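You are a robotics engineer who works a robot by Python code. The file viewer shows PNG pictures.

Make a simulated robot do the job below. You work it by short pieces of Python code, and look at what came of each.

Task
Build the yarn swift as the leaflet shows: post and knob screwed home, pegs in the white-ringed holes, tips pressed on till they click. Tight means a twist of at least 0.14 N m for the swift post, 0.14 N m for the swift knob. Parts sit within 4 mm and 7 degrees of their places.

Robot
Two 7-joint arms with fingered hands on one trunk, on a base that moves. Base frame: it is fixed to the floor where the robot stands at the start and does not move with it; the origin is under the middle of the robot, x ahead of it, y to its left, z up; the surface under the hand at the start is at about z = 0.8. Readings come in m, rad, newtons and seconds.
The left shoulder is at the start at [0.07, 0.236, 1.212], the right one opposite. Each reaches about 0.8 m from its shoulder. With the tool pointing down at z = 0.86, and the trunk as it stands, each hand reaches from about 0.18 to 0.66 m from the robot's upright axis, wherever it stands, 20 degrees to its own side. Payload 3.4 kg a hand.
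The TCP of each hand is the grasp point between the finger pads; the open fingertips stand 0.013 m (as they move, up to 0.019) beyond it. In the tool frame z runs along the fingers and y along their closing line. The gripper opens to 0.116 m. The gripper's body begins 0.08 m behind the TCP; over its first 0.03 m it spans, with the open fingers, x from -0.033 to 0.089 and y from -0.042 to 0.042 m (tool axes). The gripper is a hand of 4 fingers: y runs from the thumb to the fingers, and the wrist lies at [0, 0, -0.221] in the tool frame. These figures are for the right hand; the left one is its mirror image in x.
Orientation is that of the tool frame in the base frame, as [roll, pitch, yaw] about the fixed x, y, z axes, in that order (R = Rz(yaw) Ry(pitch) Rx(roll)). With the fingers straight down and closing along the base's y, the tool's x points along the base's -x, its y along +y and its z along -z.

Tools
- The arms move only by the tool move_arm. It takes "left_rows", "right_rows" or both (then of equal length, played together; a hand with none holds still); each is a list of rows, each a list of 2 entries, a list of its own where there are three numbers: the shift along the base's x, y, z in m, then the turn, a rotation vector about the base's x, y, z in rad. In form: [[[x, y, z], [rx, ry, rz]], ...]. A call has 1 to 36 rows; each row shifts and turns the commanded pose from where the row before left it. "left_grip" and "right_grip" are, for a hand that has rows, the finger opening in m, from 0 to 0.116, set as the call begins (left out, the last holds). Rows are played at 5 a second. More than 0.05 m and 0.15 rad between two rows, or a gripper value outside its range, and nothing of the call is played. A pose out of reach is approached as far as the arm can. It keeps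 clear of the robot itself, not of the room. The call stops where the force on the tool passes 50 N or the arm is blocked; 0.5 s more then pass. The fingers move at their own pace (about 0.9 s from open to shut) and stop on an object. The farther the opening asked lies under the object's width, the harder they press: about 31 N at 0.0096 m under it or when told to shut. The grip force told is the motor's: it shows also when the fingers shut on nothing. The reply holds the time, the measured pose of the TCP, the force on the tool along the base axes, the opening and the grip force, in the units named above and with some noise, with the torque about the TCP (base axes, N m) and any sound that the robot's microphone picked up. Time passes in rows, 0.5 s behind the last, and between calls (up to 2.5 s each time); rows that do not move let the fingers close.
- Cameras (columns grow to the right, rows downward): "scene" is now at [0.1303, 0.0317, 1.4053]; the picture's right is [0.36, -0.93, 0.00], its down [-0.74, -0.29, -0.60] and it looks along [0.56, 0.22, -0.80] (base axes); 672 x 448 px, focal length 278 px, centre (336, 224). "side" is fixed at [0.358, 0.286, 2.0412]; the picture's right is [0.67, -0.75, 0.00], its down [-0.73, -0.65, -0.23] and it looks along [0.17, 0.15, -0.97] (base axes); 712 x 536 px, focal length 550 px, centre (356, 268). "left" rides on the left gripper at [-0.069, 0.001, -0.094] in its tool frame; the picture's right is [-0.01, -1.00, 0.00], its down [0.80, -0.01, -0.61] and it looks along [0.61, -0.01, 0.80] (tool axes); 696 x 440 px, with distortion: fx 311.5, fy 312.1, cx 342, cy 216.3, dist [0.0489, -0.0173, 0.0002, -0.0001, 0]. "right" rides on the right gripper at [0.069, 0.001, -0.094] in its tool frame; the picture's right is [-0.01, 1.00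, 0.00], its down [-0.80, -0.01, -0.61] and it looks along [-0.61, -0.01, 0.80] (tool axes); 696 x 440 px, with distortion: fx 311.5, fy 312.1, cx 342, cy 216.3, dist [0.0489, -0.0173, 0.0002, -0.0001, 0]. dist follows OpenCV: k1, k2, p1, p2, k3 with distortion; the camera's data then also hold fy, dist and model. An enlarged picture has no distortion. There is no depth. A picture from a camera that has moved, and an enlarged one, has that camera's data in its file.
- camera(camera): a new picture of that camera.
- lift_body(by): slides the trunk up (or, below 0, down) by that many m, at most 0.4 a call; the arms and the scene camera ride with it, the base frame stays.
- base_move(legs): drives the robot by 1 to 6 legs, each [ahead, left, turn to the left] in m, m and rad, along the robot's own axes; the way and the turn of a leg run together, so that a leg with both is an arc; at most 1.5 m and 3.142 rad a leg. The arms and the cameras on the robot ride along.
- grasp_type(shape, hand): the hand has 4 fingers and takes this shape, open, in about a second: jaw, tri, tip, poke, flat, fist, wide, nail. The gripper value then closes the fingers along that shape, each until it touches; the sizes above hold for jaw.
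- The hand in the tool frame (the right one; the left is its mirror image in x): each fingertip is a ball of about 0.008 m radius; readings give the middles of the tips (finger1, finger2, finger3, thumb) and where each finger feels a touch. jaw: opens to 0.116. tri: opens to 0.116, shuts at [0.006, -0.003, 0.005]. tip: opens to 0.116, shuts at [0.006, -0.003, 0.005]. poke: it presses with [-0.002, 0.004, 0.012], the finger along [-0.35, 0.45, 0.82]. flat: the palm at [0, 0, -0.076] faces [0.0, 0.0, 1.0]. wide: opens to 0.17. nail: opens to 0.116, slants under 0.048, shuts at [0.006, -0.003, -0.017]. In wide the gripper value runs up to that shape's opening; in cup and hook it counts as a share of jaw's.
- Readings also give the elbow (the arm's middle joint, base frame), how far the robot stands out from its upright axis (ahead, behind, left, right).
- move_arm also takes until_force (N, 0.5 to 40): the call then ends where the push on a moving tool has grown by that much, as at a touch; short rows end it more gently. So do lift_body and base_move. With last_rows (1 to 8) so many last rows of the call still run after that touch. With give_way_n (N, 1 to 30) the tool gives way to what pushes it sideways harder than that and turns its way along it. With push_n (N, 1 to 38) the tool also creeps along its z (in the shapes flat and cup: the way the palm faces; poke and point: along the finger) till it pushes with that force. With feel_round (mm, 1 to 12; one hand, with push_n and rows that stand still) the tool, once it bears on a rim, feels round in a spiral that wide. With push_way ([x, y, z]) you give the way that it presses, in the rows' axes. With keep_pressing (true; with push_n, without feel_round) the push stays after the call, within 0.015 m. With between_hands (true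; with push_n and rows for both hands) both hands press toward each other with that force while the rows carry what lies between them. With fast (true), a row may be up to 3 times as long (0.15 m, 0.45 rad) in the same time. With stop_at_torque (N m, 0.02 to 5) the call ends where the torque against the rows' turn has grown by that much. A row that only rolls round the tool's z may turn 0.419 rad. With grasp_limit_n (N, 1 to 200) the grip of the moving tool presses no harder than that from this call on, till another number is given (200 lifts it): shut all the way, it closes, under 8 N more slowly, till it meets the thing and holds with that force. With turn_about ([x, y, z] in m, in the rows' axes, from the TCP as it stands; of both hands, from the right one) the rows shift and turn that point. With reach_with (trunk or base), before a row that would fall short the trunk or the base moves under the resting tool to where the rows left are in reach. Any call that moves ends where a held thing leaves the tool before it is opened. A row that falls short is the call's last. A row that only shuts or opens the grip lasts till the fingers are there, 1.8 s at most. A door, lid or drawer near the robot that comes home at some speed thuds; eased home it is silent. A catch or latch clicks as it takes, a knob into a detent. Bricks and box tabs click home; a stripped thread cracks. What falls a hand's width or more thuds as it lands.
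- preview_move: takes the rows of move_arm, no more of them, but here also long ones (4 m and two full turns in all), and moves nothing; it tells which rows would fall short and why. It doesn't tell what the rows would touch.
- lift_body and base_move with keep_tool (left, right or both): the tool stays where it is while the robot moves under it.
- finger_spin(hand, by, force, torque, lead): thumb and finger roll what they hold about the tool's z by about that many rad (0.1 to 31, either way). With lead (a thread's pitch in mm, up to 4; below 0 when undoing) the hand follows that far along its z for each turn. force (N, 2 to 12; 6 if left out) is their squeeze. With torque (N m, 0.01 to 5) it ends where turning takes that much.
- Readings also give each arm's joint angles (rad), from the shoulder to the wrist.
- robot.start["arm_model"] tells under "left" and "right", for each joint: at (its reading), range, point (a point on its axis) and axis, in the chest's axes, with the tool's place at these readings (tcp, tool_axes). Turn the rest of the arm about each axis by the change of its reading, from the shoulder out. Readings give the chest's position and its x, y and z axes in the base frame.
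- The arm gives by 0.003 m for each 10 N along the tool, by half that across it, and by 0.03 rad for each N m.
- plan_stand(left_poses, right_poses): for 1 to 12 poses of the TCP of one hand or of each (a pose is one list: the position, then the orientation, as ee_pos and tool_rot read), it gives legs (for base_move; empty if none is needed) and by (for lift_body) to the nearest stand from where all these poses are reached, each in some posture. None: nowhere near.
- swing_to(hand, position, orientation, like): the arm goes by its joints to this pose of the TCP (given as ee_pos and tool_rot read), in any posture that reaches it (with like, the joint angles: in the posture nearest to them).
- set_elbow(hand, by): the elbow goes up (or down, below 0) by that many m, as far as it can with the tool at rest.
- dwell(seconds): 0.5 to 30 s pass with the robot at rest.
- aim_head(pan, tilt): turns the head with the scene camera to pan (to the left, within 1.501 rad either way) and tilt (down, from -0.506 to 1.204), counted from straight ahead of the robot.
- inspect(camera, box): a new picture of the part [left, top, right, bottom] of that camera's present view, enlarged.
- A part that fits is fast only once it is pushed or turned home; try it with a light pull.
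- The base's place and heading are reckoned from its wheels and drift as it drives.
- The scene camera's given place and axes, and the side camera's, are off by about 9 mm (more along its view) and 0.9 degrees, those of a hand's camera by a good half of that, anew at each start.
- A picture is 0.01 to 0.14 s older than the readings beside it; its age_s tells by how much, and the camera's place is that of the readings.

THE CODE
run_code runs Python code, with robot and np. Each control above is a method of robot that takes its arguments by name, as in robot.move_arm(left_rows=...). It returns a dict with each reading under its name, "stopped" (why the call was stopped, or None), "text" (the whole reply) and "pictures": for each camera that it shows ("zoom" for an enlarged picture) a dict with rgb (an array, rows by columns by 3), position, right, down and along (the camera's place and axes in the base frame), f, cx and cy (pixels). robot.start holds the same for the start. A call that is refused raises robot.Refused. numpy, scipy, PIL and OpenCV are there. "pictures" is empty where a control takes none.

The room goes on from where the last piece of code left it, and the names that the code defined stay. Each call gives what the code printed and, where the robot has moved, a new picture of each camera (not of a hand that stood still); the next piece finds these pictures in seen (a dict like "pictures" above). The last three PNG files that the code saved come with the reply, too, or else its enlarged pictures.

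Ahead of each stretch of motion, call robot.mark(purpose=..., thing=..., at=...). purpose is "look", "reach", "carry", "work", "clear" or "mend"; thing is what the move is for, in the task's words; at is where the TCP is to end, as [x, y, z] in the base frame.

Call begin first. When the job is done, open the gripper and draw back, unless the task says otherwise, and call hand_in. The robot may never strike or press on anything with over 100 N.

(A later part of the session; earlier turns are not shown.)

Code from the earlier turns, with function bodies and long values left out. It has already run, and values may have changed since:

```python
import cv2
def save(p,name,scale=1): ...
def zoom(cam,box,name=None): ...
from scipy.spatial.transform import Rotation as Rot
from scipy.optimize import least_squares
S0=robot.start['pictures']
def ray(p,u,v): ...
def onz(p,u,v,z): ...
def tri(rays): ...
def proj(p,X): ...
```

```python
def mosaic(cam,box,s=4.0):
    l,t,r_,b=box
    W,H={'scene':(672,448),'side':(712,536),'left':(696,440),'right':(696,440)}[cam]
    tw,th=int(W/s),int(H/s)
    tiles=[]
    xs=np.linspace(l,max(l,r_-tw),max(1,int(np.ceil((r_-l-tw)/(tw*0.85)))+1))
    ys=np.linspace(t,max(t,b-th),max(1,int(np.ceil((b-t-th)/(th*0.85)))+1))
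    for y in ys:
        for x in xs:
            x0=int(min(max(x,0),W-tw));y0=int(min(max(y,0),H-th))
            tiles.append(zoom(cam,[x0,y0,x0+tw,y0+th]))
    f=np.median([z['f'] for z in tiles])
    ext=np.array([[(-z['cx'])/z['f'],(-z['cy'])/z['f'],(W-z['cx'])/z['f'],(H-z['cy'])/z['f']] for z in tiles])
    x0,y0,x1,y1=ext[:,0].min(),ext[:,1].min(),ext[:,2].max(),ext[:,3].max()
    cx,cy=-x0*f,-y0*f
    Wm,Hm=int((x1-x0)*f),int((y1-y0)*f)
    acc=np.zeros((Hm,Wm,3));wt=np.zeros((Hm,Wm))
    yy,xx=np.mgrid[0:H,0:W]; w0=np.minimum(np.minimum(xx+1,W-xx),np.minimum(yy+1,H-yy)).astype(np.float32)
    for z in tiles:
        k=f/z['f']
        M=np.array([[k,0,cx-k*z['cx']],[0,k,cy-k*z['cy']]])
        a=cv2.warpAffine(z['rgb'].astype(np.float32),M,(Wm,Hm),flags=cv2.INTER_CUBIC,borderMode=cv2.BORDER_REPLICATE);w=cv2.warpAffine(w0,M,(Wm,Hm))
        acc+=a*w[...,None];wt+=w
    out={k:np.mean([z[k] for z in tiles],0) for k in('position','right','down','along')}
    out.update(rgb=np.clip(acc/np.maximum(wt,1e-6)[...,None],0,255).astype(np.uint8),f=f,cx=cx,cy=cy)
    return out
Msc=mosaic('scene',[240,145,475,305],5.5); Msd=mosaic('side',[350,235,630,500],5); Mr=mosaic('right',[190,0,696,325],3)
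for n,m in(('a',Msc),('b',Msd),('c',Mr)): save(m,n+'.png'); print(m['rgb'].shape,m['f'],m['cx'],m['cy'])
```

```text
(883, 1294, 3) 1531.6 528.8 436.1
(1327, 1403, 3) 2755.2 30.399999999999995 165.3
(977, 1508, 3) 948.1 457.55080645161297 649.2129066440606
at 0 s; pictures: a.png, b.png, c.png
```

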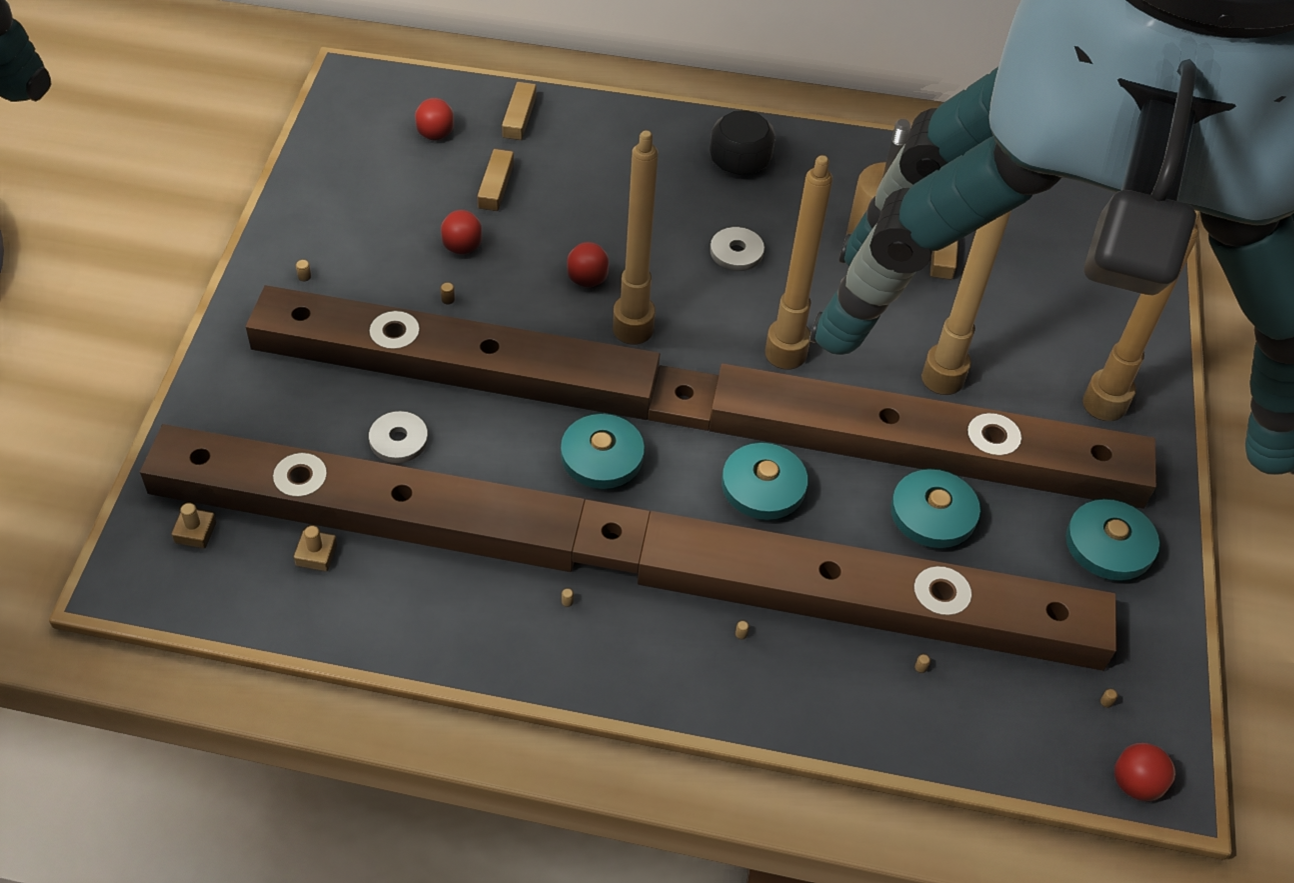

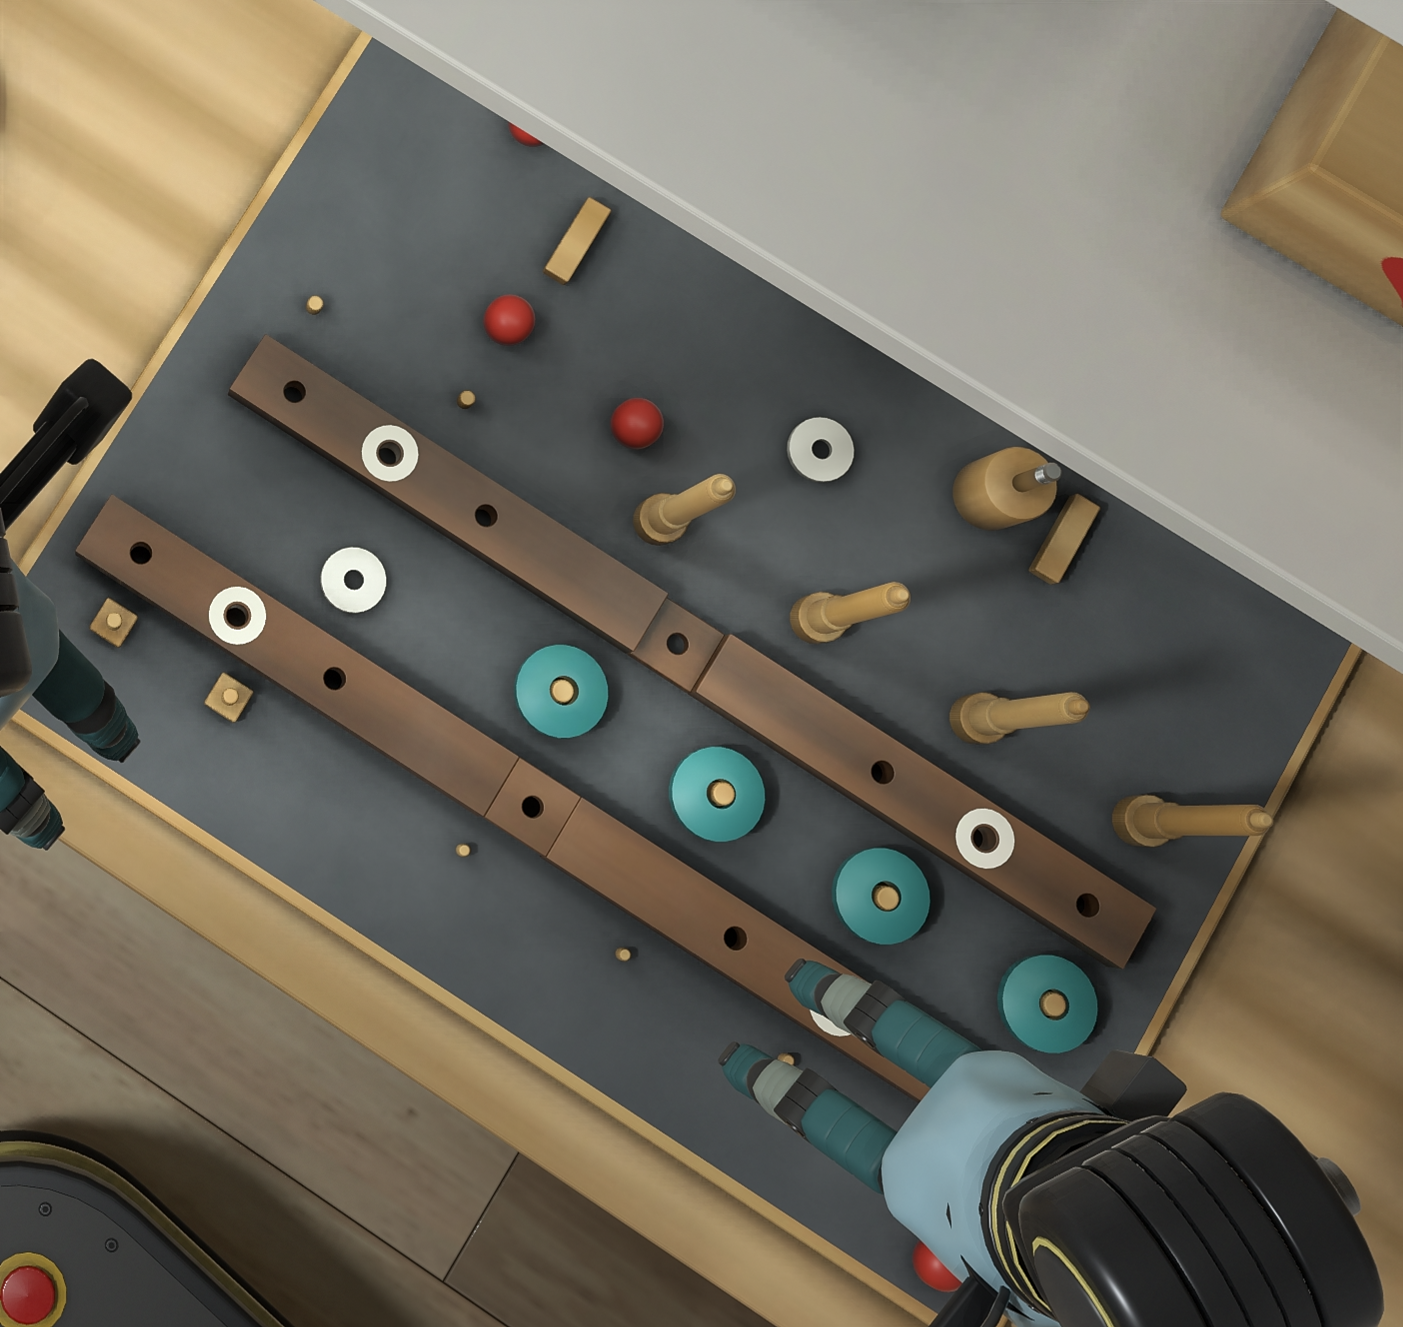

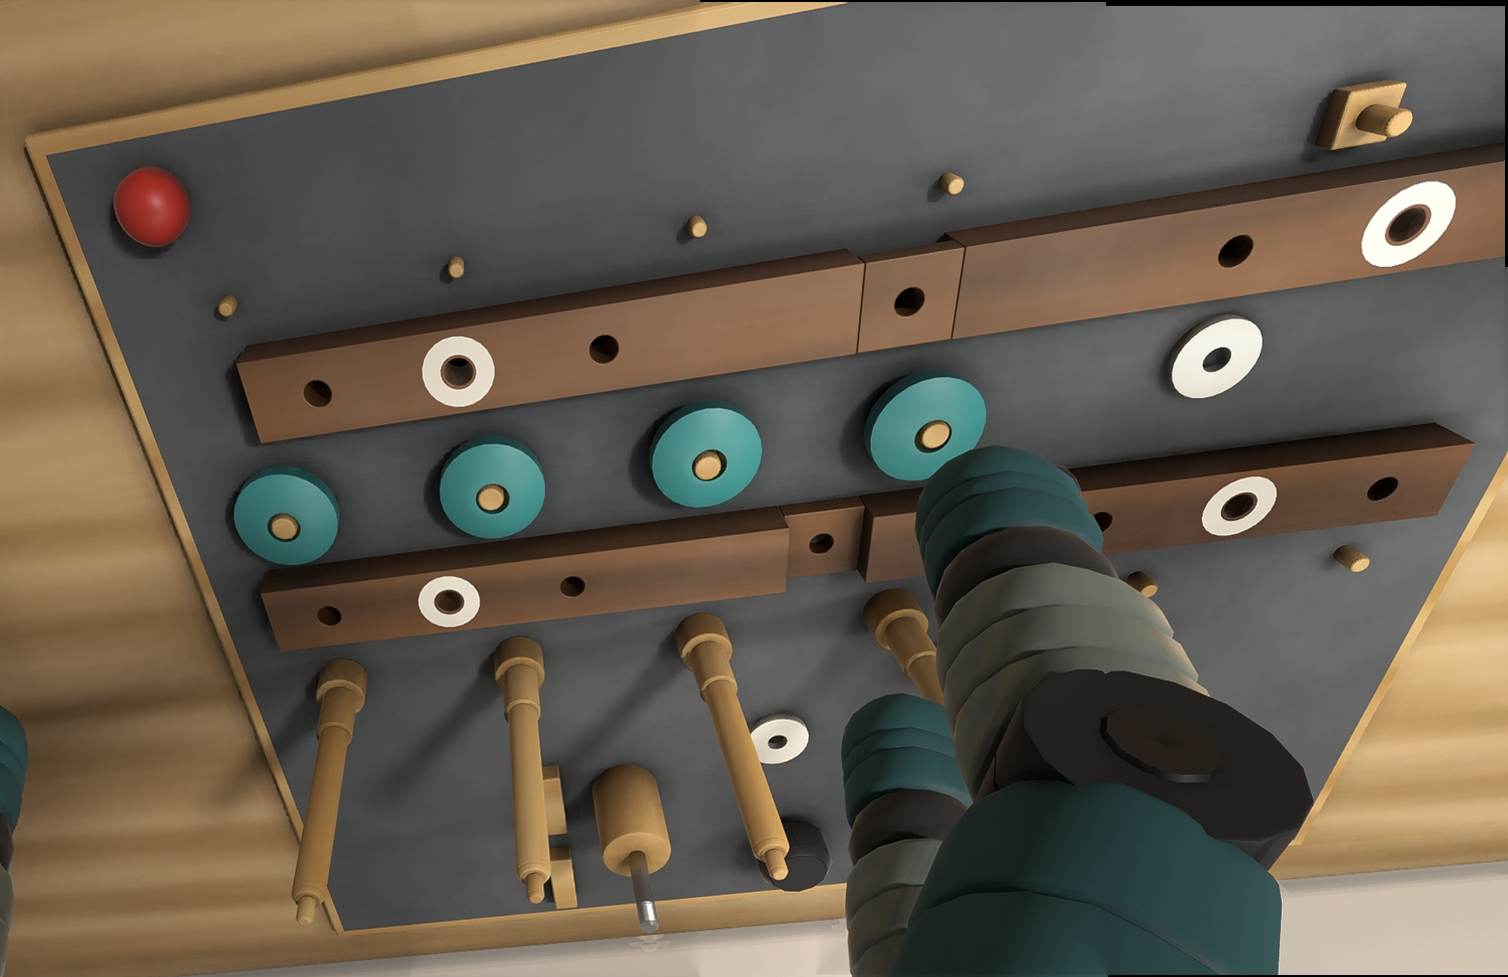

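```python
osc=dict(A1=(300,314),A2=(394,329.5),A3=(489,346.5),A4=(684,392),A5=(889,415.5),A6=(994.5,434),A7=(1101,452.5),
B1=(200,456.5),B2=(300,474.5),B3=(401.5,493),B4=(611.5,531),B5=(829.5,570),B6=(942.5,590),B7=(1057,611),W1=(398,434),W2=(737,245),
G1=(601.5,440),G2=(767,469),G3=(939,498),G4=(1117,528.5),P1=(645.5,134),P2=(822,159),s1=(567,594),s2=(742,626),s3=(923,660),s4=(1110,695),t1=(302.5,265),t2=(447,287.5),q1=(189,509),q2=(312,532),
T2=(461,231),T3=(588,264),T4=(1145,771),post=(902,124),c1=(1217,837),c2=(328,53))
osd=dict(A1=(294.5,391.5),A2=(390,453),A3=(486,515.5),A4=(677.5,643.5),A5=(882.5,772),A6=(985,838.5),A7=(1087.5,905),B1=(141,552.5),B2=(237.5,615.5),B3=(334.5,678.5),B4=(532.5,806.5),B5=(735,938),
W1=(354,579.5),W2=(821.5,449),G1=(563,690.5),G2=(722,793),G3=(887,897.5),G4=(1054,1004.5),P1=(725,485),P2=(901,595),P3=(1081,706),P4=(1265,821),s1=(464,850),s2=(624,955),t1=(315,303),t2=(467.5,398),q1=(114,621),q2=(230.5,696),T2=(510,319),T3=(638,423),post=(1051,472))
orr=dict(B7=(317.5,393),B6=(458.5,371.5),B5=(604,349),B4=(909.5,301.5),B3=(1235.5,251),B2=(1408.5,224),A7=(329,615.5),A6=(449.5,601.5),A5=(572.5,586.5),A4=(821,543),A2=(1239.5,505.5),A1=(1382.5,488.5),W1=(1217,358),W2=(778,741.5),
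G4=(284,527),G3=(491,498),G2=(708,467),G1=(935,435),P4=(305,917),P3=(536,896),P2=(780,872),s4=(226,309),s3=(456,270),s2=(699,229),s1=(954,186),t1=(1359,563),q2=(1399,122),T4=(152,207),post=(650,926),c1=(47,155))
del osc['c2']
def corr(p,e):
    # e: 3 shift (camera axes), 3 rotvec (camera axes)
    R=np.stack([p['right'],p['down'],p['along']],1)
    U,_,Vt=np.linalg.svd(R);R=U@Vt
    R2=R@Rot.from_rotvec(e[3:6]).as_matrix()
    q=dict(p);q['position']=np.array(p['position'])+R@e[:3];q['right'],q['down'],q['along']=R2.T
    return q
views=[(Msc,osc),(Msd,osd),(Mr,orr)]
names=[n for n in set(osc)|set(osd)|set(orr) if sum(n in o for _,o in views)>=2]; names.sort()
X0=np.array([tri([ray(p,*o[n]) for p,o in views if n in o])[0] for n in names])
sig=np.array([[.005,.005,.008,.009,.009,.009]]*2+[[.003,.003,.004,.005,.005,.005]])
flat=[n for n in names if n[0] in 'AB' and n!='A4']
def res(x):
    E=x[:18].reshape(3,6);X=x[18:].reshape(-1,3);r=[(E/sig).ravel()]
    for (p,o),e in zip(views,E):
        q=corr(p,e)
        for i,n in enumerate(names):
            if n in o: r.append((proj(q,X[i])-o[n])/0.8)
    zz=np.array([X[names.index(n),2] for n in flat]); r.append((zz-zz.mean())/0.0003)
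    return np.concatenate(r)
sol=least_squares(res,np.r_[np.zeros(18),X0.ravel()],loss='soft_l1',x_scale=0.001)
E=sol.x[:18].reshape(3,6);print(E,np.sqrt(np.mean(sol.fun**2)))
PT=dict(zip(names,sol.x[18:].reshape(-1,3)))
for n in names: print(n,PT[n])
C=np.linalg.inv(sol.jac.T@sol.jac);print(np.sqrt(np.diag(C))[:24])
```

```text
[[ 0.0016 -0.0006 -0.006   0.0065 -0.007   0.0033]
 [ 0.0034 -0.0002 -0.0004  0.008  -0.0092  0.0029]
 [ 0.0015 -0.0011  0.0003 -0.0023 -0.0068 -0.0042]] 0.34011606056599947
A1 [0.5733 0.332  0.8296]
A2 [0.5802 0.283  0.8298]
A3 [0.5871 0.2338 0.8297]
A4 [0.6014 0.1355 0.8203]
A5 [0.6153 0.0373 0.8297]
A6 [ 0.6223 -0.0121  0.8297]
A7 [ 0.6292 -0.0612  0.8297]
B1 [0.4744 0.336  0.8296]
B2 [0.4818 0.2869 0.8298]
B3 [0.4894 0.2378 0.8296]
B4 [0.5044 0.1399 0.8297]
B5 [0.5194 0.0418 0.8297]
B6 [ 0.5269 -0.0074  0.8297]
B7 [ 0.5343 -0.0565  0.8297]
G1 [0.5507 0.1612 0.8311]
G2 [0.5627 0.0831 0.8307]
G3 [0.5751 0.0044 0.8307]
G4 [ 0.5871 -0.0744  0.8307]
P1 [0.6381 0.1753 0.9449]
P2 [0.6502 0.0967 0.9445]
P3 [0.6626 0.0183 0.9443]
P4 [ 0.6746 -0.0605  0.944 ]
T2 [0.6636 0.2816 0.8224]
T3 [0.6651 0.2093 0.8222]
T4 [ 0.4755 -0.1042  0.8221]
W1 [0.529  0.2588 0.8166]
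W2 [0.7115 0.1408 0.8172]
c1 [ 0.4621 -0.1376  0.8123]
post [0.7446 0.0729 0.8959]
q1 [0.4444 0.325  0.8318]
q2 [0.4536 0.2665 0.8312]
s1 [0.4721 0.149  0.8184]
s2 [0.484  0.0706 0.8192]
s3 [ 0.4968 -0.0079  0.8176]
s4 [ 0.5091 -0.0868  0.8173]
t1 [0.6116 0.3515 0.8205]
t2 [0.6237 0.2729 0.8211]
[0.0031 0.003  0.0039 0.0035 0.0041 0.0043 0.0044 0.0043 0.0069 0.0041 0.0037 0.0051 0.0029 0.0027 0.0038 0.0033 0.0039 0.0043 0.0044 0.0039 0.0053 0.0044
 0.0037 0.0053]
at 0 s; pictures: none, as the robot has not moved
```

```python
Esc,Esd,Er=E
Mtop=mosaic('scene',[200,0,672,110],2.5); save(Mtop,'a.png'); print(Mtop['f'],Mtop['cx'],Mtop['cy'])
Mb1=mosaic('scene',[100,150,260,260],5.5); save(Mb1,'b.png')
Mb2=mosaic('side',[200,170,380,350],5); save(Mb2,'c.png')
```

```text
695.9 341.0 560.6
at 0 s; pictures: a.png, b.png, c.png
```

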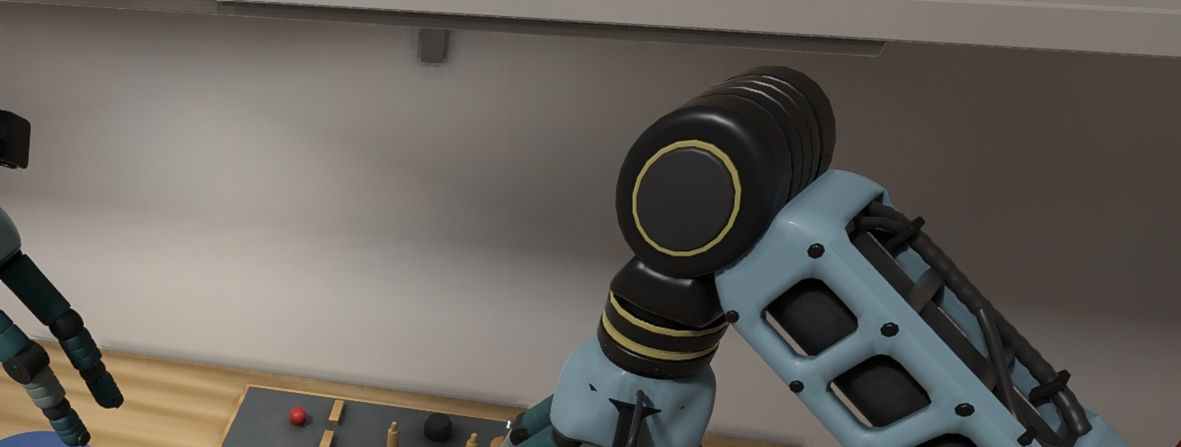

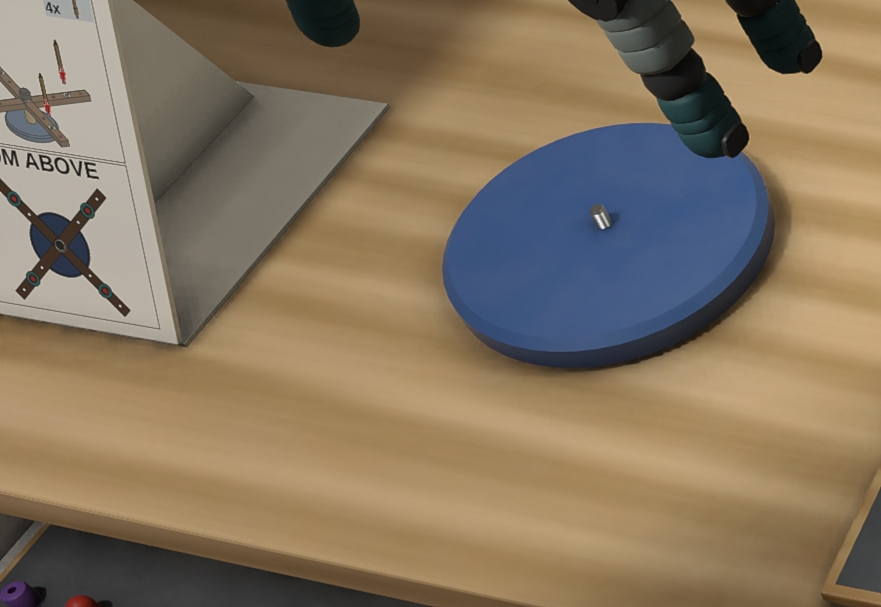

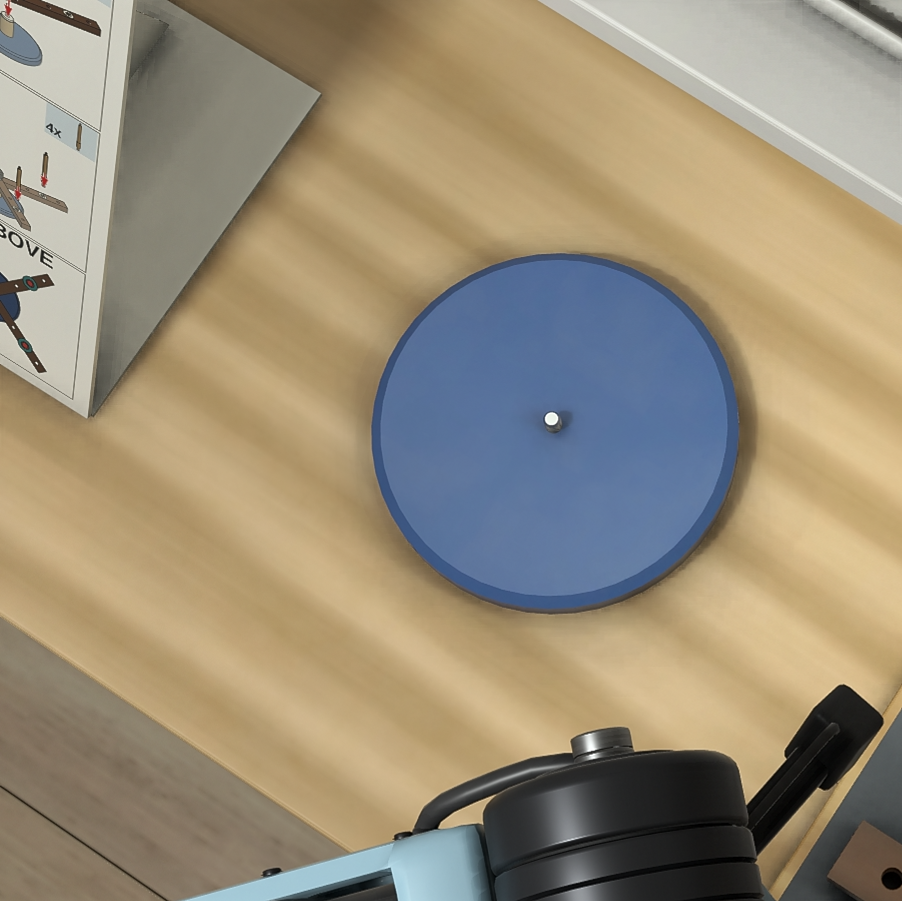

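```python
cs=lambda p:corr(p,Esc); cd=lambda p:corr(p,Esd); cr=lambda p:corr(p,Er)
print('stud top',tri([ray(cs(Mb1),597.5,209),ray(cd(Mb2),552,419)]))
print('stud base',tri([ray(cs(Mb1),604,225),ray(cd(Mb2),554,424)]))
print('leaf back corner',tri([ray(cs(Mb1),387,104),ray(cd(Mb2),320,94)]))
print('leaf front corner',tri([ray(cs(Mb1),184,345),ray(cd(Mb2),91,417)]))
print('leaf top corner',tri([ray(cs(S0['scene']),109,97),ray(cd(S0['side']),228,155.5)]))
print('disc edges',onz(cd(Mb2),372,432,.818),onz(cd(Mb2),740,428,.818))
def plane(p,a,b):
    o,d1=ray(p,*a);_,d2=ray(p,*b);n=np.cross(d1,d2);n/=np.linalg.norm(n);return n,n@o
def line2(pl1,pl2,ys):
    return [np.linalg.solve(np.array([pl1[0],pl2[0],[0,1,0]]),[pl1[1],pl2[1],y]) for y in ys]
print('shelf lower front edge',line2(plane(cs(Mtop),(260,3),(1180,56)),plane(cd(Msd),(313,0),(1403,674)),[-.2,0.1,0.6]))
print('bench front',line2(plane(cs(Mb1),(0,492),(500,592)),plane(cd(Mb2),(0,617),(350,850)),[0.3,0.6]))
print('bench front2',onz(cs(Msc),0,684,.803),onz(cs(Msc),1130,883,.803))
print('bench back',onz(cs(Mtop),110,343,.803),onz(cs(Mtop),800,437,.803))
print('T1',onz(cs(Msc),434,118,.822),'knob',onz(cs(Msc),742,143,.823),onz(cr(Mr),795,853,.823))
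for uv in[(328,53),(65,612),(1217,837)]: print(onz(cs(Msc),*uv,.812))
for uv in[(513,131),(525,84),(488,199),(503,151)]: print('bar',onz(cs(Msc),*uv,.822))
for uv in[(1089,500),(1050,578)]: print('bar',onz(cd(Msd),*uv,.822))
```

```text
stud top (array([0.5274, 0.5873, 0.8362]), [0.0004, 0.0004])
stud base (array([0.5277, 0.5884, 0.8237]), [0.0, 0.0])
leaf back corner (array([0.5761, 0.7878, 0.8059]), [0.0006, 0.0006])
leaf front corner (array([0.3898, 0.7563, 0.8056]), [0.0006, 0.0006])
leaf top corner (array([0.5342, 0.7792, 1.0685]), [0.0012, 0.0012])
disc edges [0.47   0.6499 0.818 ] [0.5839 0.5245 0.818 ]
shelf lower front edge [array([ 0.669 , -0.2   ,  1.2832]), array([0.6254, 0.1   , 1.2819]), array([0.5527, 0.6   , 1.2798])]
bench front [array([0.3596, 0.3   , 0.8092]), array([0.3132, 0.6   , 0.807 ])]
bench front2 [0.3462 0.3719 0.803 ] [ 0.4345 -0.1096  0.803 ]
bench back [0.8115 0.6605 0.803 ] [ 0.952  -0.2682  0.803 ]
T1 [0.7427 0.3319 0.822 ] knob [0.7841 0.16   0.823 ] [0.7835 0.1619 0.823 ]
[0.7847 0.4213 0.812 ]
[0.385  0.3597 0.812 ]
[ 0.4624 -0.1379  0.812 ]
bar [0.7485 0.2852 0.822 ]
bar [0.7892 0.2938 0.822 ]
bar [0.6919 0.2775 0.822 ]
bar [0.7309 0.2843 0.822 ]
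bar [0.7705 0.0396 0.822 ]
bar [0.7316 0.0319 0.822 ]
at 0 s; pictures: none, as the robot has not moved
```

```python
M1=mosaic('scene',[30,220,672,448],2); save(M1,'a.png')
M2=mosaic('left',[330,0,696,260],3); save(M2,'b.png')
M3=mosaic('side',[250,430,480,536],4); save(M3,'c.png')
```

```text
at 0 s; pictures: a.png, b.png, c.png
```

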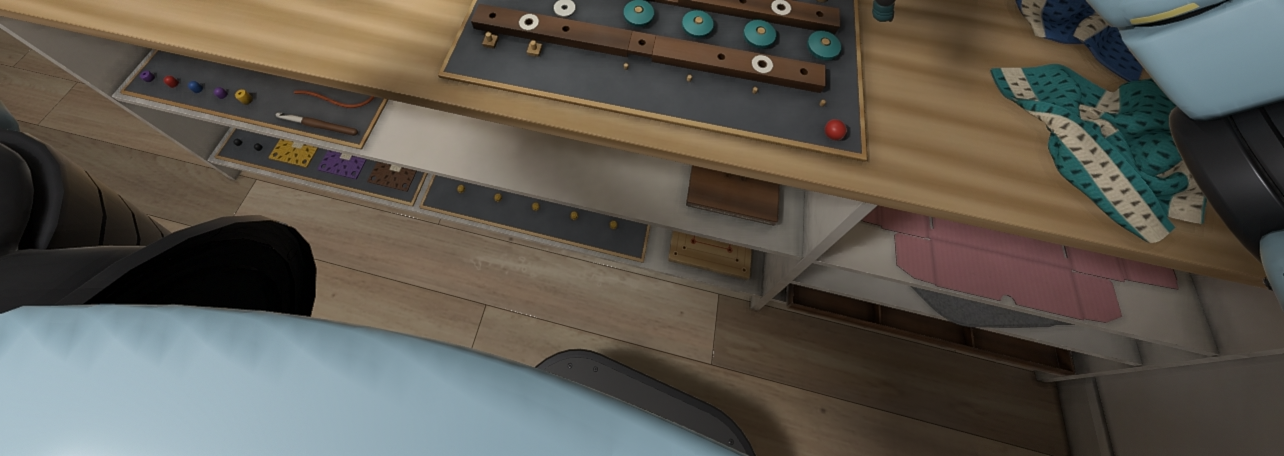

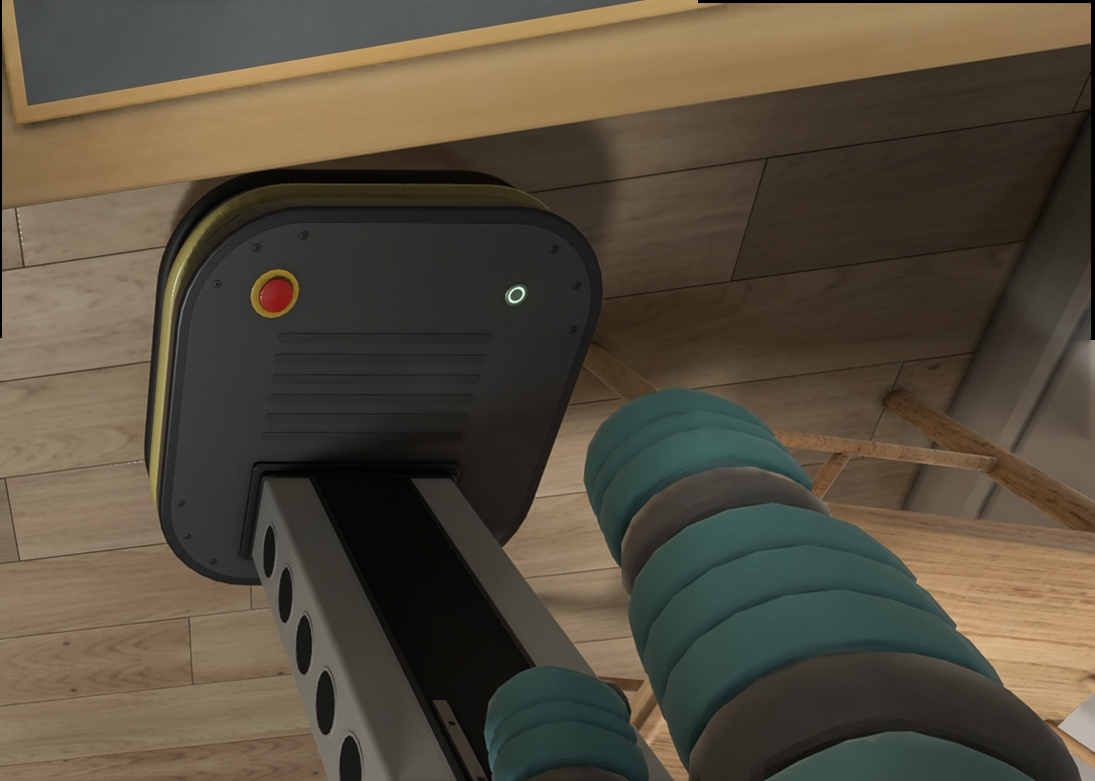

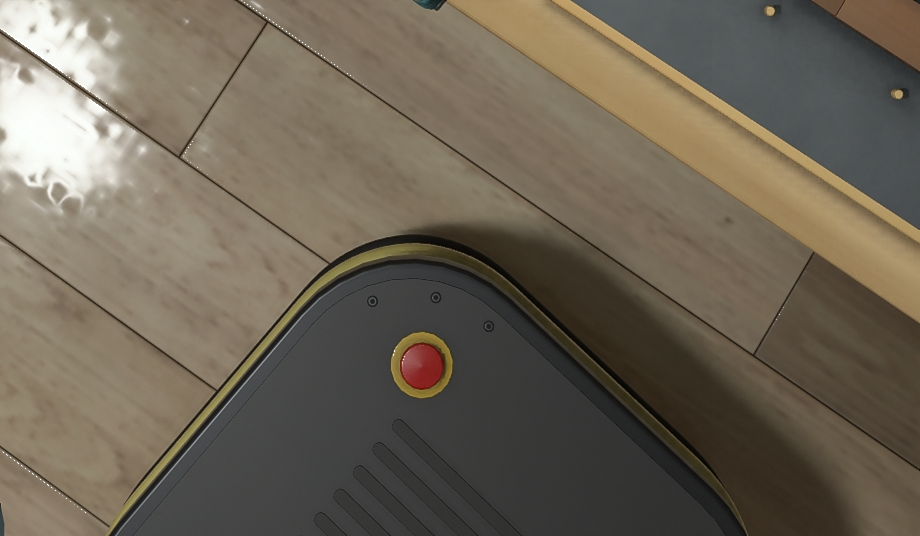

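```python
TH=np.radians(8.8)
def uv(p): 
    p=np.array(p,float); return np.array([p[0]*np.cos(TH)+p[1]*np.sin(TH),-p[0]*np.sin(TH)+p[1]*np.cos(TH),p[2]])
def xy(u,v,z): return np.array([u*np.cos(TH)-v*np.sin(TH),u*np.sin(TH)+v*np.cos(TH),z])
print('btn',tri([ray(M2,276,294),ray(cd(M3),422,366)]))
print('screw',tri([ray(M2,256.5,247),ray(cd(M3),436,297)]),tri([ray(M2,304,235),ray(cd(M3),489,326)]))
print('screw r',tri([ray(M2,554,249),ray(cs(M1),733,442)]))
for z in(0.05,0.15,0.25):
  print(z,[onz(cd(M3),*p,z)[:2] for p in[(600,357),(410,235),(220,387)]],[onz(M2,*p,z)[:2] for p in[(380,172),(602,290),(148,420)]])
print('cab foot',uv(onz(cs(M1),756,308,0)),uv(onz(cs(M1),236,178,0)),uv(onz(cs(M1),1040,380,0)))
print('cab top',uv(onz(cs(M1),872,205,0.775)),uv(onz(cs(M1),0,20,0.775)))
for n in['A4','B4','A1','A7','B1','B7','G1','G2','G3','G4','P1','P2','P3','P4','T2','T3','T4','W1','W2','post','t1','t2','q1','q2','s1']: print(n,uv(PT[n]))
print(uv([0.5274,0.5875,.836]),uv([.7427,.3319,.822]),uv([.7838,.161,.823]))
```

```text
btn (array([0.141 , 0.116 , 0.2287]), [0.0022, 0.0022])
screw (array([0.1847, 0.1408, 0.2202]), [0.0024, 0.0024]) (array([0.1964, 0.0956, 0.2206]), [0.002, 0.002])
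screw r (array([ 0.1876, -0.1539,  0.2293]), [0.002, 0.002])
0.05 [array([ 0.2269, -0.01  ]), array([0.1926, 0.1755]), array([-0.0055,  0.2139])] [array([ 0.2206, -0.0217]), array([ 0.0936, -0.3191]), array([-0.0781,  0.2158])]
0.15 [array([0.2336, 0.0048]), array([0.201 , 0.1809]), array([0.0129, 0.2174])] [array([0.2395, 0.011 ]), array([ 0.1232, -0.2611]), array([-0.0339,  0.2284])]
0.25 [array([0.2403, 0.0195]), array([0.2094, 0.1863]), array([0.0313, 0.2209])] [array([0.2583, 0.0438]), array([ 0.1529, -0.203 ]), array([0.0104, 0.241 ])]
cab foot [ 0.4203 -0.2493  0.    ] [0.4341 1.089  0.    ] [ 0.4124 -0.8401 -0.    ]
cab top [ 0.3941 -0.2285  0.775 ] [0.3998 0.9703 0.775 ]
A4 [0.6151 0.0419 0.8203]
B4 [0.5198 0.061  0.8297]
A1 [0.6173 0.2404 0.8296]
A7 [ 0.6125 -0.1567  0.8297]
B1 [0.5202 0.2595 0.8296]
B7 [ 0.5194 -0.1375  0.8297]
G1 [0.5688 0.075  0.8311]
G2 [ 0.5688 -0.004   0.8307]
G3 [ 0.569  -0.0837  0.8307]
G4 [ 0.5688 -0.1634  0.8307]
P1 [0.6574 0.0756 0.9449]
P2 [ 0.6573 -0.0039  0.9445]
P3 [ 0.6576 -0.0833  0.9443]
P4 [ 0.6574 -0.163   0.944 ]
T2 [0.6989 0.1767 0.8224]
T3 [0.6893 0.1051 0.8222]
T4 [ 0.454  -0.1757  0.8221]
W1 [0.5623 0.1748 0.8166]
W2 [0.7246 0.0302 0.8172]
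post [ 0.747  -0.0419  0.8959]
t1 [0.6581 0.2538 0.8205]
t2 [0.6581 0.1743 0.8211]
q1 [0.4889 0.2532 0.8318]
q2 [0.489  0.194  0.8312]
s1 [0.4894 0.075  0.8184]
[0.6111 0.4999 0.836 ] [0.7847 0.2144 0.822 ] [0.7992 0.0392 0.823 ]
at 0 s; pictures: none, as the robot has not moved
```

```python
AM=robot.start['arm_model']
def fk(side,q,full=False):
    m=AM[side];R=np.eye(3);t=np.zeros(3);pts=[];axs=[]
    for i in range(7):
        p=R@np.array(m['point'][i])+t;a=R@np.array(m['axis'][i]);a/=np.linalg.norm(a)
        pts.append(p);axs.append(a)
        Ri=Rot.from_rotvec(a*(q[i]-m['at'][i])).as_matrix()
        R=Ri@R;t=Ri@(t-p)+p
    P=R@np.array(m['tcp'])+t;Rt=R@np.array(m['tool_axes']).T
    return (P,Rt,np.array(pts),np.array(axs)) if full else (P,Rt)
def toolR(cam_az,tilt=0,side='right'):
    # world rotation; camera stands toward azimuth cam_az (deg, bench frame); tilt>0: fingers lean toward cam_az (camera rises)
    a=np.radians(cam_az)+TH;t=np.radians(tilt);h=np.array([np.cos(a),np.sin(a),0]);up=np.array([0,0,1.])
    z=h*np.sin(t)-up*np.cos(t);x=h*np.cos(t)+up*np.sin(t)
    if side=='left':x=-x
    return np.stack([x,np.cross(z,x),z],1)
def ik(side,P,R,q0=None):
    m=AM[side];lo,hi=np.array(m['range']).T
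    best=None
    seeds=[q0] if q0 is not None else [[1.0,.5,-.8,1.2,1,-1.6,j] for j in(-1.5,1.5)]+[[.3,.5,-.5,1.4,.5,-.8,0]]
    for s in seeds:
        q=np.clip(np.array(s,float),lo+.02,hi-.02)
        for it in range(60):
            p,Rt,pts,ax=fk(side,q,True)
            e=np.r_[P-p,0.25*Rot.from_matrix(R@Rt.T).as_rotvec()]
            if np.linalg.norm(e)<3e-4:break
            J=np.r_[np.cross(ax,p-pts).T,0.25*ax.T]
            dq=J.T@np.linalg.solve(J@J.T+4e-4*np.eye(6),e)
            blk=((q<=lo+.021)&(dq<0))|((q>=hi-.021)&(dq>0))
            if blk.any():
                J[:,blk]=0;dq=J.T@np.linalg.solve(J@J.T+4e-4*np.eye(6),e)
            q=np.clip(q+dq*min(1,.4/max(np.abs(dq).max(),1e-9)),lo+.02,hi-.02)
        n=np.linalg.norm(e)
        if best is None or n<best[0]:best=(n,q,pts)
        if n<3e-4:break
    return best
def inchest(stand,P,R):
    u,v,yaw,dz=stand;c=xy(u,v,1.2132+dz);Rc=Rot.from_euler('z',np.radians(yaw)+TH).as_matrix()
    return Rc.T@(P-c),Rc.T@R
poses={'post':((.747,-.042,.845),90,0),'knob':((.799,.039,.828),90,0),'knobup':((.799,.039,.88),90,0),'W2':((.725,.03,.83),90,0),'A':((.615,.132,.83),90,0),
'ctr':((.611,.5,.855),135,0),'ctrup':((.611,.5,.95),135,0),'Apl':((.547,.564,.88),135,0),'Aplup':((.547,.564,.94),135,0),'Bpl':((.547,.436,.89),225,0),
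'P4':((.657,-.163,.92),0,50),'G4':((.569,-.163,.822),-10,50),'G1':((.569,.075,.822),20,50),'T4':((.454,-.176,.822),-45,50),'T1':((.785,.214,.822),20,50),
'FL':((.717,.606,1.04),40,50),'FLlow':((.717,.606,.92),40,50),'NL':((.505,.606,1.04),65,50),'NLlow':((.505,.606,.92),65,50),'NR':((.505,.394,1.04),55,50),'NRlow':((.505,.394,.92),55,50),'FR':((.717,.394,1.04),20,50)}
for stand in[(.155,.33,0,-.05),(.14,.32,12,-.05),(.13,.32,20,-.05),(.12,.31,30,-.05)]:
    print(stand)
    for n,(p,az,t) in poses.items():
        e,q,pts=ik('right',*inchest(stand,xy(*p),toolR(az,t)))
        print('  ',n,round(e,4),np.round(q,2),'reach',round(np.linalg.norm(pts[5]-pts[1]),3))
```

```text
(0.155, 0.33, 0, -0.05)
   post 0.0001 [ 1.01  0.52 -0.57  0.84  0.75 -1.68  0.02] reach 0.55
   knob 0.0081 [ 1.32  0.18 -1.01  0.2   1.02 -1.4  -0.01] reach 0.58
   knobup 0.0022 [ 1.41  0.18 -1.01  0.2   1.02 -1.51 -0.01] reach 0.58
   W2 0.0 [ 0.86  0.49 -0.57  1.12  0.74 -1.75  0.23] reach 0.519
   A 0.0 [ 0.53  0.5  -0.56  1.77  0.72 -1.94  0.63] reach 0.411
   ctr 0.0112 [ 1.35 -0.38 -1.57  0.77  1.36 -1.45  0.38] reach 0.556
   ctrup 0.0078 [ 1.59 -0.38 -1.57  0.8   1.59 -1.56  0.4 ] reach 0.554
   Apl 0.049 [ 1.27 -0.38 -1.44  0.97  1.2  -1.56  0.63] reach 0.534
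   Aplup 0.0484 [ 1.44 -0.38 -1.42  1.    1.36 -1.59  0.66] reach 0.533
   Bpl 0.0 [ 1.01 -0.14 -1.16  1.42  0.91 -1.9  -1.03] reach 0.476
   P4 0.0 [-0.06  1.98 -0.58  1.91  0.16 -0.1  -2.97] reach 0.382
   G4 0.0001 [ 0.71  1.8  -1.55  2.04 -0.34 -0.41 -2.7 ] reach 0.351
   G1 0.0 [-0.58  0.38  0.17  2.32  0.62 -0.9   1.31] reach 0.284
   T4 0.0 [ 0.44  1.86 -1.51  2.37 -0.18 -1.1  -2.37] reach 0.272
   T1 0.0 [ 0.31  0.05 -0.24  1.54  0.22 -0.97  1.45] reach 0.454
   FL 0.0002 [ 1.47 -0.38 -1.34  0.89  0.83 -0.98  2.24] reach 0.545
   FLlow 0.0026 [ 1.3  -0.38 -1.57  0.82  0.73 -0.76  2.37] reach 0.552
   NL 0.0002 [ 0.73 -0.38 -1.04  1.73  0.37 -1.49  1.83] reach 0.418
   NLlow 0.0002 [ 0.24 -0.37 -1.    1.67  0.08 -1.25  1.5 ] reach 0.429
   NR 0.0 [ 0.46  0.07 -0.76  2.46  0.44 -1.8   1.8 ] reach 0.248
   NRlow 0.0001 [-0.03  0.14 -0.75  2.39  0.21 -1.4   1.46] reach 0.267
   FR 0.0003 [ 0.68 -0.23 -0.62  1.75 -0.06 -1.6   1.91] reach 0.415
(0.14, 0.32, 12, -0.05)
   post 0.0001 [ 0.75  0.83 -0.41  1.1   0.89 -1.72  0.12] reach 0.521
   knob 0.0003 [ 1.    0.54 -0.54  0.74  0.73 -1.62  0.12] reach 0.559
   knobup 0.0002 [ 1.05  0.58 -0.53  0.83  0.75 -1.75  0.15] reach 0.551
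   W2 0.0 [ 0.63  0.77 -0.41  1.34  0.87 -1.75  0.33] reach 0.488
   A 0.0 [ 0.34  0.74 -0.37  1.92  0.85 -1.89  0.74] reach 0.378
   ctr 0.0 [ 0.99 -0.27 -0.87  0.93  0.59 -1.78  0.3 ] reach 0.541
   ctrup 0.0 [ 1.15 -0.28 -0.82  0.99  0.7  -1.96  0.35] reach 0.535
   Apl 0.0003 [ 1.2  -0.38 -1.23  0.84  1.   -1.67  0.56] reach 0.55
   Aplup 0.0002 [ 1.32 -0.38 -1.18  0.88  1.08 -1.77  0.58] reach 0.547
   Bpl 0.0001 [ 0.96  0.08 -1.07  1.58  0.92 -1.94 -0.93] reach 0.447
   P4 0.0002 [ 0.62  2.08 -1.31  1.98  0.1  -0.07 -2.98] reach 0.366
   G4 0.0001 [ 0.79  2.01 -1.82  2.09 -0.68 -0.46 -2.28] reach 0.341
   G1 0.0001 [ 0.62  1.75 -1.6   2.39 -0.5  -0.59 -2.84] reach 0.266
   T4 0.0 [ 0.24  2.   -1.59  2.39 -0.3  -1.14 -2.01] reach 0.266
   T1 0.0 [ 1.62  0.83 -2.28  1.7   0.22 -0.57 -2.95] reach 0.424
   FL 0.0001 [ 0.99 -0.38 -0.63  1.14  0.1  -1.29  1.9 ] reach 0.517
   FLlow 0.0 [ 0.75 -0.38 -0.62  1.07 -0.05 -1.03  1.87] reach 0.526
   NL 0.0 [ 0.6  -0.33 -0.86  1.85  0.2  -1.59  1.75] reach 0.394
   NLlow 0.0 [ 0.25 -0.27 -0.86  1.79  0.03 -1.28  1.55] reach 0.406
   NR 0.0185 [ 0.32 -0.1  -0.56  2.49  0.23 -1.97  1.6 ] reach 0.24
   NRlow 0.0007 [-0.25  0.04 -0.54  2.49  0.11 -1.41  1.35] reach 0.24
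   FR 0.0001 [ 2.32  0.3  -2.32  1.9   1.1  -0.79 -2.98] reach 0.383
(0.13, 0.32, 20, -0.05)
   post 0.0002 [ 0.52  1.05 -0.28  1.2   1.04 -1.66  0.16] reach 0.509
   knob 0.0003 [ 0.83  0.76 -0.43  0.92  0.82 -1.65  0.17] reach 0.543
   knobup 0.0002 [ 0.89  0.8  -0.42  1.    0.84 -1.78  0.19] reach 0.534
   W2 0.0001 [ 0.42  0.99 -0.27  1.43  1.01 -1.69  0.38] reach 0.473
   A 0.0002 [ 0.11  0.95 -0.19  2.01  0.98 -1.78  0.82] reach 0.359
   ctr 0.0001 [ 0.92 -0.07 -0.82  1.15  0.61 -1.85  0.37] reach 0.515
   ctrup 0.0001 [ 1.15 -0.02 -0.89  1.21  0.88 -1.98  0.49] reach 0.508
   Apl 0.0 [ 0.95 -0.27 -0.86  1.08  0.57 -1.89  0.5 ] reach 0.525
   Aplup 0.0001 [ 1.11 -0.25 -0.9   1.1   0.76 -1.96  0.59] reach 0.522
   Bpl 0.0 [ 0.91  0.26 -0.99  1.72  0.94 -1.97 -0.87] reach 0.421
   P4 0.0001 [ 0.87  2.22 -1.6   1.97  0.05 -0.01 -2.98] reach 0.368
   G4 0.0001 [ 0.84  2.13 -1.99  2.06 -0.9  -0.49 -2.03] reach 0.346
   G1 0.0001 [ 0.54  1.89 -1.66  2.41 -0.74 -0.65 -2.54] reach 0.261
   T4 0.0002 [ 0.15  2.05 -1.7   2.37 -0.38 -1.16 -1.77] reach 0.272
   T1 0.0 [ 1.61  1.08 -2.27  1.79  0.18 -0.59 -2.98] reach 0.405
   FL 0.0002 [ 0.9  -0.27 -0.51  1.32  0.03 -1.38  1.86] reach 0.491
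   FLlow 0.0001 [ 0.64 -0.31 -0.45  1.26 -0.13 -1.11  1.78] reach 0.501
   NL 0.0 [ 0.6  -0.21 -0.78  1.96  0.19 -1.64  1.78] reach 0.369
   NLlow 0.0 [ 0.22 -0.18 -0.77  1.9   0.02 -1.32  1.59] reach 0.382
   NR 0.0399 [ 0.55  0.28 -0.52  2.49  0.58 -1.92  1.98] reach 0.24
   NRlow 0.0237 [-0.27  0.05 -0.4   2.49  0.13 -1.4   1.36] reach 0.24
   FR 0.0001 [ 2.35  0.52 -2.37  2.02  1.03 -0.88 -2.98] reach 0.357
(0.12, 0.31, 30, -0.05)
   post 0.0002 [-0.23  1.49  0.01  1.3   1.55 -1.34  0.25] reach 0.494
   knob 0.0001 [ 0.54  1.02 -0.28  1.08  1.01 -1.62  0.24] reach 0.524
   knobup 0.0001 [ 0.59  1.07 -0.25  1.15  1.03 -1.74  0.27] reach 0.515
   W2 0.0 [-0.16  1.33  0.04  1.54  1.34 -1.45  0.48] reach 0.455
   A 0.0002 [-0.47  1.2   0.27  2.1   1.17 -1.55  0.92] reach 0.337
   ctr 0.0 [ 0.84  0.14 -0.73  1.34  0.64 -1.91  0.44] reach 0.487
   ctrup 0.0 [ 1.12  0.25 -0.89  1.39  1.   -1.99  0.61] reach 0.48
   Apl 0.0 [ 0.89 -0.07 -0.78  1.27  0.59 -1.96  0.58] reach 0.498
   Aplup 0.0001 [ 1.1   0.01 -0.92  1.3   0.89 -1.98  0.72] reach 0.494
   Bpl 0.0 [ 0.83  0.46 -0.89  1.85  0.98 -1.98 -0.79] reach 0.393
   P4 0.0002 [ 1.04  2.43 -1.82  1.96 -0.01  0.05 -2.98] reach 0.37
   G4 0.0 [ 0.79  2.23 -2.16  2.04 -1.1  -0.61 -1.75] reach 0.352
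   G1 0.0 [ 0.4   2.   -1.74  2.42 -0.95 -0.8  -2.25] reach 0.258
   T4 0.0001 [ 0.05  2.02 -1.85  2.34 -0.45 -1.24 -1.5 ] reach 0.28
   T1 0.0002 [ 1.66  1.35 -2.33  1.89  0.12 -0.61 -2.98] reach 0.385
   FL 0.0001 [ 1.11  0.25 -0.89  1.5   0.45 -1.37  2.27] reach 0.462
   FLlow 0.0002 [ 1.9   0.17 -2.38  1.44  0.86 -0.61 -2.98] reach 0.473
   NL 0.0001 [ 0.58 -0.08 -0.68  2.08  0.18 -1.7   1.83] reach 0.344
   NLlow 0.0 [ 0.19 -0.09 -0.65  2.01 -0.   -1.35  1.63] reach 0.358
   NR 0.0624 [ 0.61  0.44 -0.41  2.49  0.72 -1.97  2.11] reach 0.24
   NRlow 0.0484 [-0.31  0.07 -0.24  2.49  0.17 -1.36  1.4 ] reach 0.24
   FR 0.0002 [ 2.45  0.75 -2.49  2.14  0.98 -0.97 -2.98] reach 0.328
at 0 s; pictures: none, as the robot has not moved
```

```python
L0=S0['left']
for p in[(397,297),(208,316),(238,358),(430,320),(630,133)]: print(p,onz(L0,*p,0),onz(L0,*p,.4),onz(L0,*p,.7))
from scipy.spatial.transform import Slerp
from scipy.interpolate import PchipInterpolator, CubicSpline
ST={'r':robot.start}
def upd(r):
    ST['r']=r; return r
def pose(h,r=None):
    r=r or ST['r']; return np.array(r[h+'_ee_pos']),Rot.from_euler('xyz',r[h+'_tool_rot']).as_matrix()
def brief(r,hs=('right',)):
    print('t',r['clock'],'stopped:',r['stopped'])
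    for h in hs:
        P,R=pose(h,r)
        print(h,'uv',uv(P),'z_ax',uv(R[:,2]),'x_ax',uv(R[:,0]),'F',r[h+'_wrist_force'],'M',r[h+'_moment'],'gap',r[h+'_finger_gap'],'gf',r[h+'_finger_force'],'\n   q',r[h+'_joint angles'],'elbow',uv(r[h+'_elbow']))
    std=('clock','left_','right_','trunk','robot x','stands','chest','head')
    for l in r['text'].split('\n'):
        if not l.startswith(std) or 'touch' in l or 'mean' in l: print('  >',l)
def path(P0,R0,wps,v=0.035,w=0.11,n=None,nmin=3):
    # wps: list of (P,R); smooth path with eased ends
    Ps=[P0]+[np.array(p,float) for p,_ in wps];Rs=[R0]
    for _,R in wps: Rs.append(Rs[-1] if R is None else R)
    seg=[max(np.linalg.norm(Ps[i+1]-Ps[i])/v,np.linalg.norm(Rot.from_matrix(Rs[i+1]@Rs[i].T).as_rotvec())/w,1e-4) for i in range(len(wps))]
    s=np.r_[0,np.cumsum(seg)]
    fp=PchipInterpolator(s,np.array(Ps));sl=Slerp(s,Rot.from_matrix(np.array(Rs)))
    N=n or max(nmin,int(np.ceil(s[-1]))+2)
    while True:
        k=np.arange(N)+.5; wv=np.minimum(1,np.minimum(k,N-k)/2.0); ss=np.r_[0,np.cumsum(wv)]/wv.sum()*s[-1]; ss=np.clip(ss,0,s[-1])
        PP=fp(ss);RR=sl(ss)
        rows=[[(PP[i+1]-PP[i]).tolist(),(RR[i+1]*RR[i].inv()).as_rotvec().tolist()] for i in range(N)]
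        if n or (max(np.linalg.norm(a) for a,b in rows)<0.049 and max(np.linalg.norm(b) for a,b in rows)<0.148): return rows
        N+=1
def rows_to(h,wps,**k):
    return path(*pose(h),wps,**k)
def go(right=None,left=None,v=0.035,w=0.11,preview=False,still=0,show=True,**kw):
    W={h:p for h,p in(('right',right),('left',left)) if p is not None}
    N=max(len(rows_to(h,p,v=v,w=w)) for h,p in W.items())
    args={h+'_rows':rows_to(h,p,v=v,w=w,n=N)+[[[0,0,0],[0,0,0]]]*still for h,p in W.items()}
    if preview:
        r=robot.preview_move(**args);print(N,r['text']);return r
    r=upd(robot.move_arm(**args,**kw))
    if show: brief(r,list(W))
    return r
STAND=(0.125,0.31,20)
def pre(P,R):
    Rc=Rot.from_euler('z',np.radians(STAND[2])+TH+0.006).as_matrix()
    return Rc.T@(P-xy(STAND[0],STAND[1],0))+np.array([-.0043,-.0014,0]),Rc.T@R
w1=pre(xy(.62,.27,.95),toolR(90));print(w1)
go(right=[w1],preview=True)
```

```text
(397, 297) [-1.1173  0.0121  0.    ] [-0.6085  0.1268  0.4   ] [-0.227   0.2128  0.7   ]
(208, 316) [-1.3138  1.2139  0.    ] [-0.741   0.9366  0.4   ] [-0.3113  0.7286  0.7   ]
(238, 358) [-1.83    1.1184  0.    ] [-1.0888  0.8722  0.4   ] [-0.5328  0.6876  0.7   ]
(430, 320) [-1.3486 -0.2305  0.    ] [-0.7644 -0.0367  0.4   ] [-0.3262  0.1087  0.7   ]
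(630, 133) [-0.0653 -0.798   0.    ] [ 0.1003 -0.4191  0.4   ] [ 0.2245 -0.1349  0.7   ]
(array([ 0.4459, -0.211 ,  0.95  ]), array([[ 0.3477,  0.9376,  0.    ],
       [ 0.9376, -0.3477,  0.    ],
       [ 0.    ,  0.    , -1.    ]]))
20 every row is in reach
right fingertips at the last pose, as now bent (base frame): [[0.514, -0.217, 0.946], [0.501, -0.252, 0.946], [0.377, -0.206, 0.946], [0.391, -0.171, 0.946]]
at 0 s; pictures: scene, side
```

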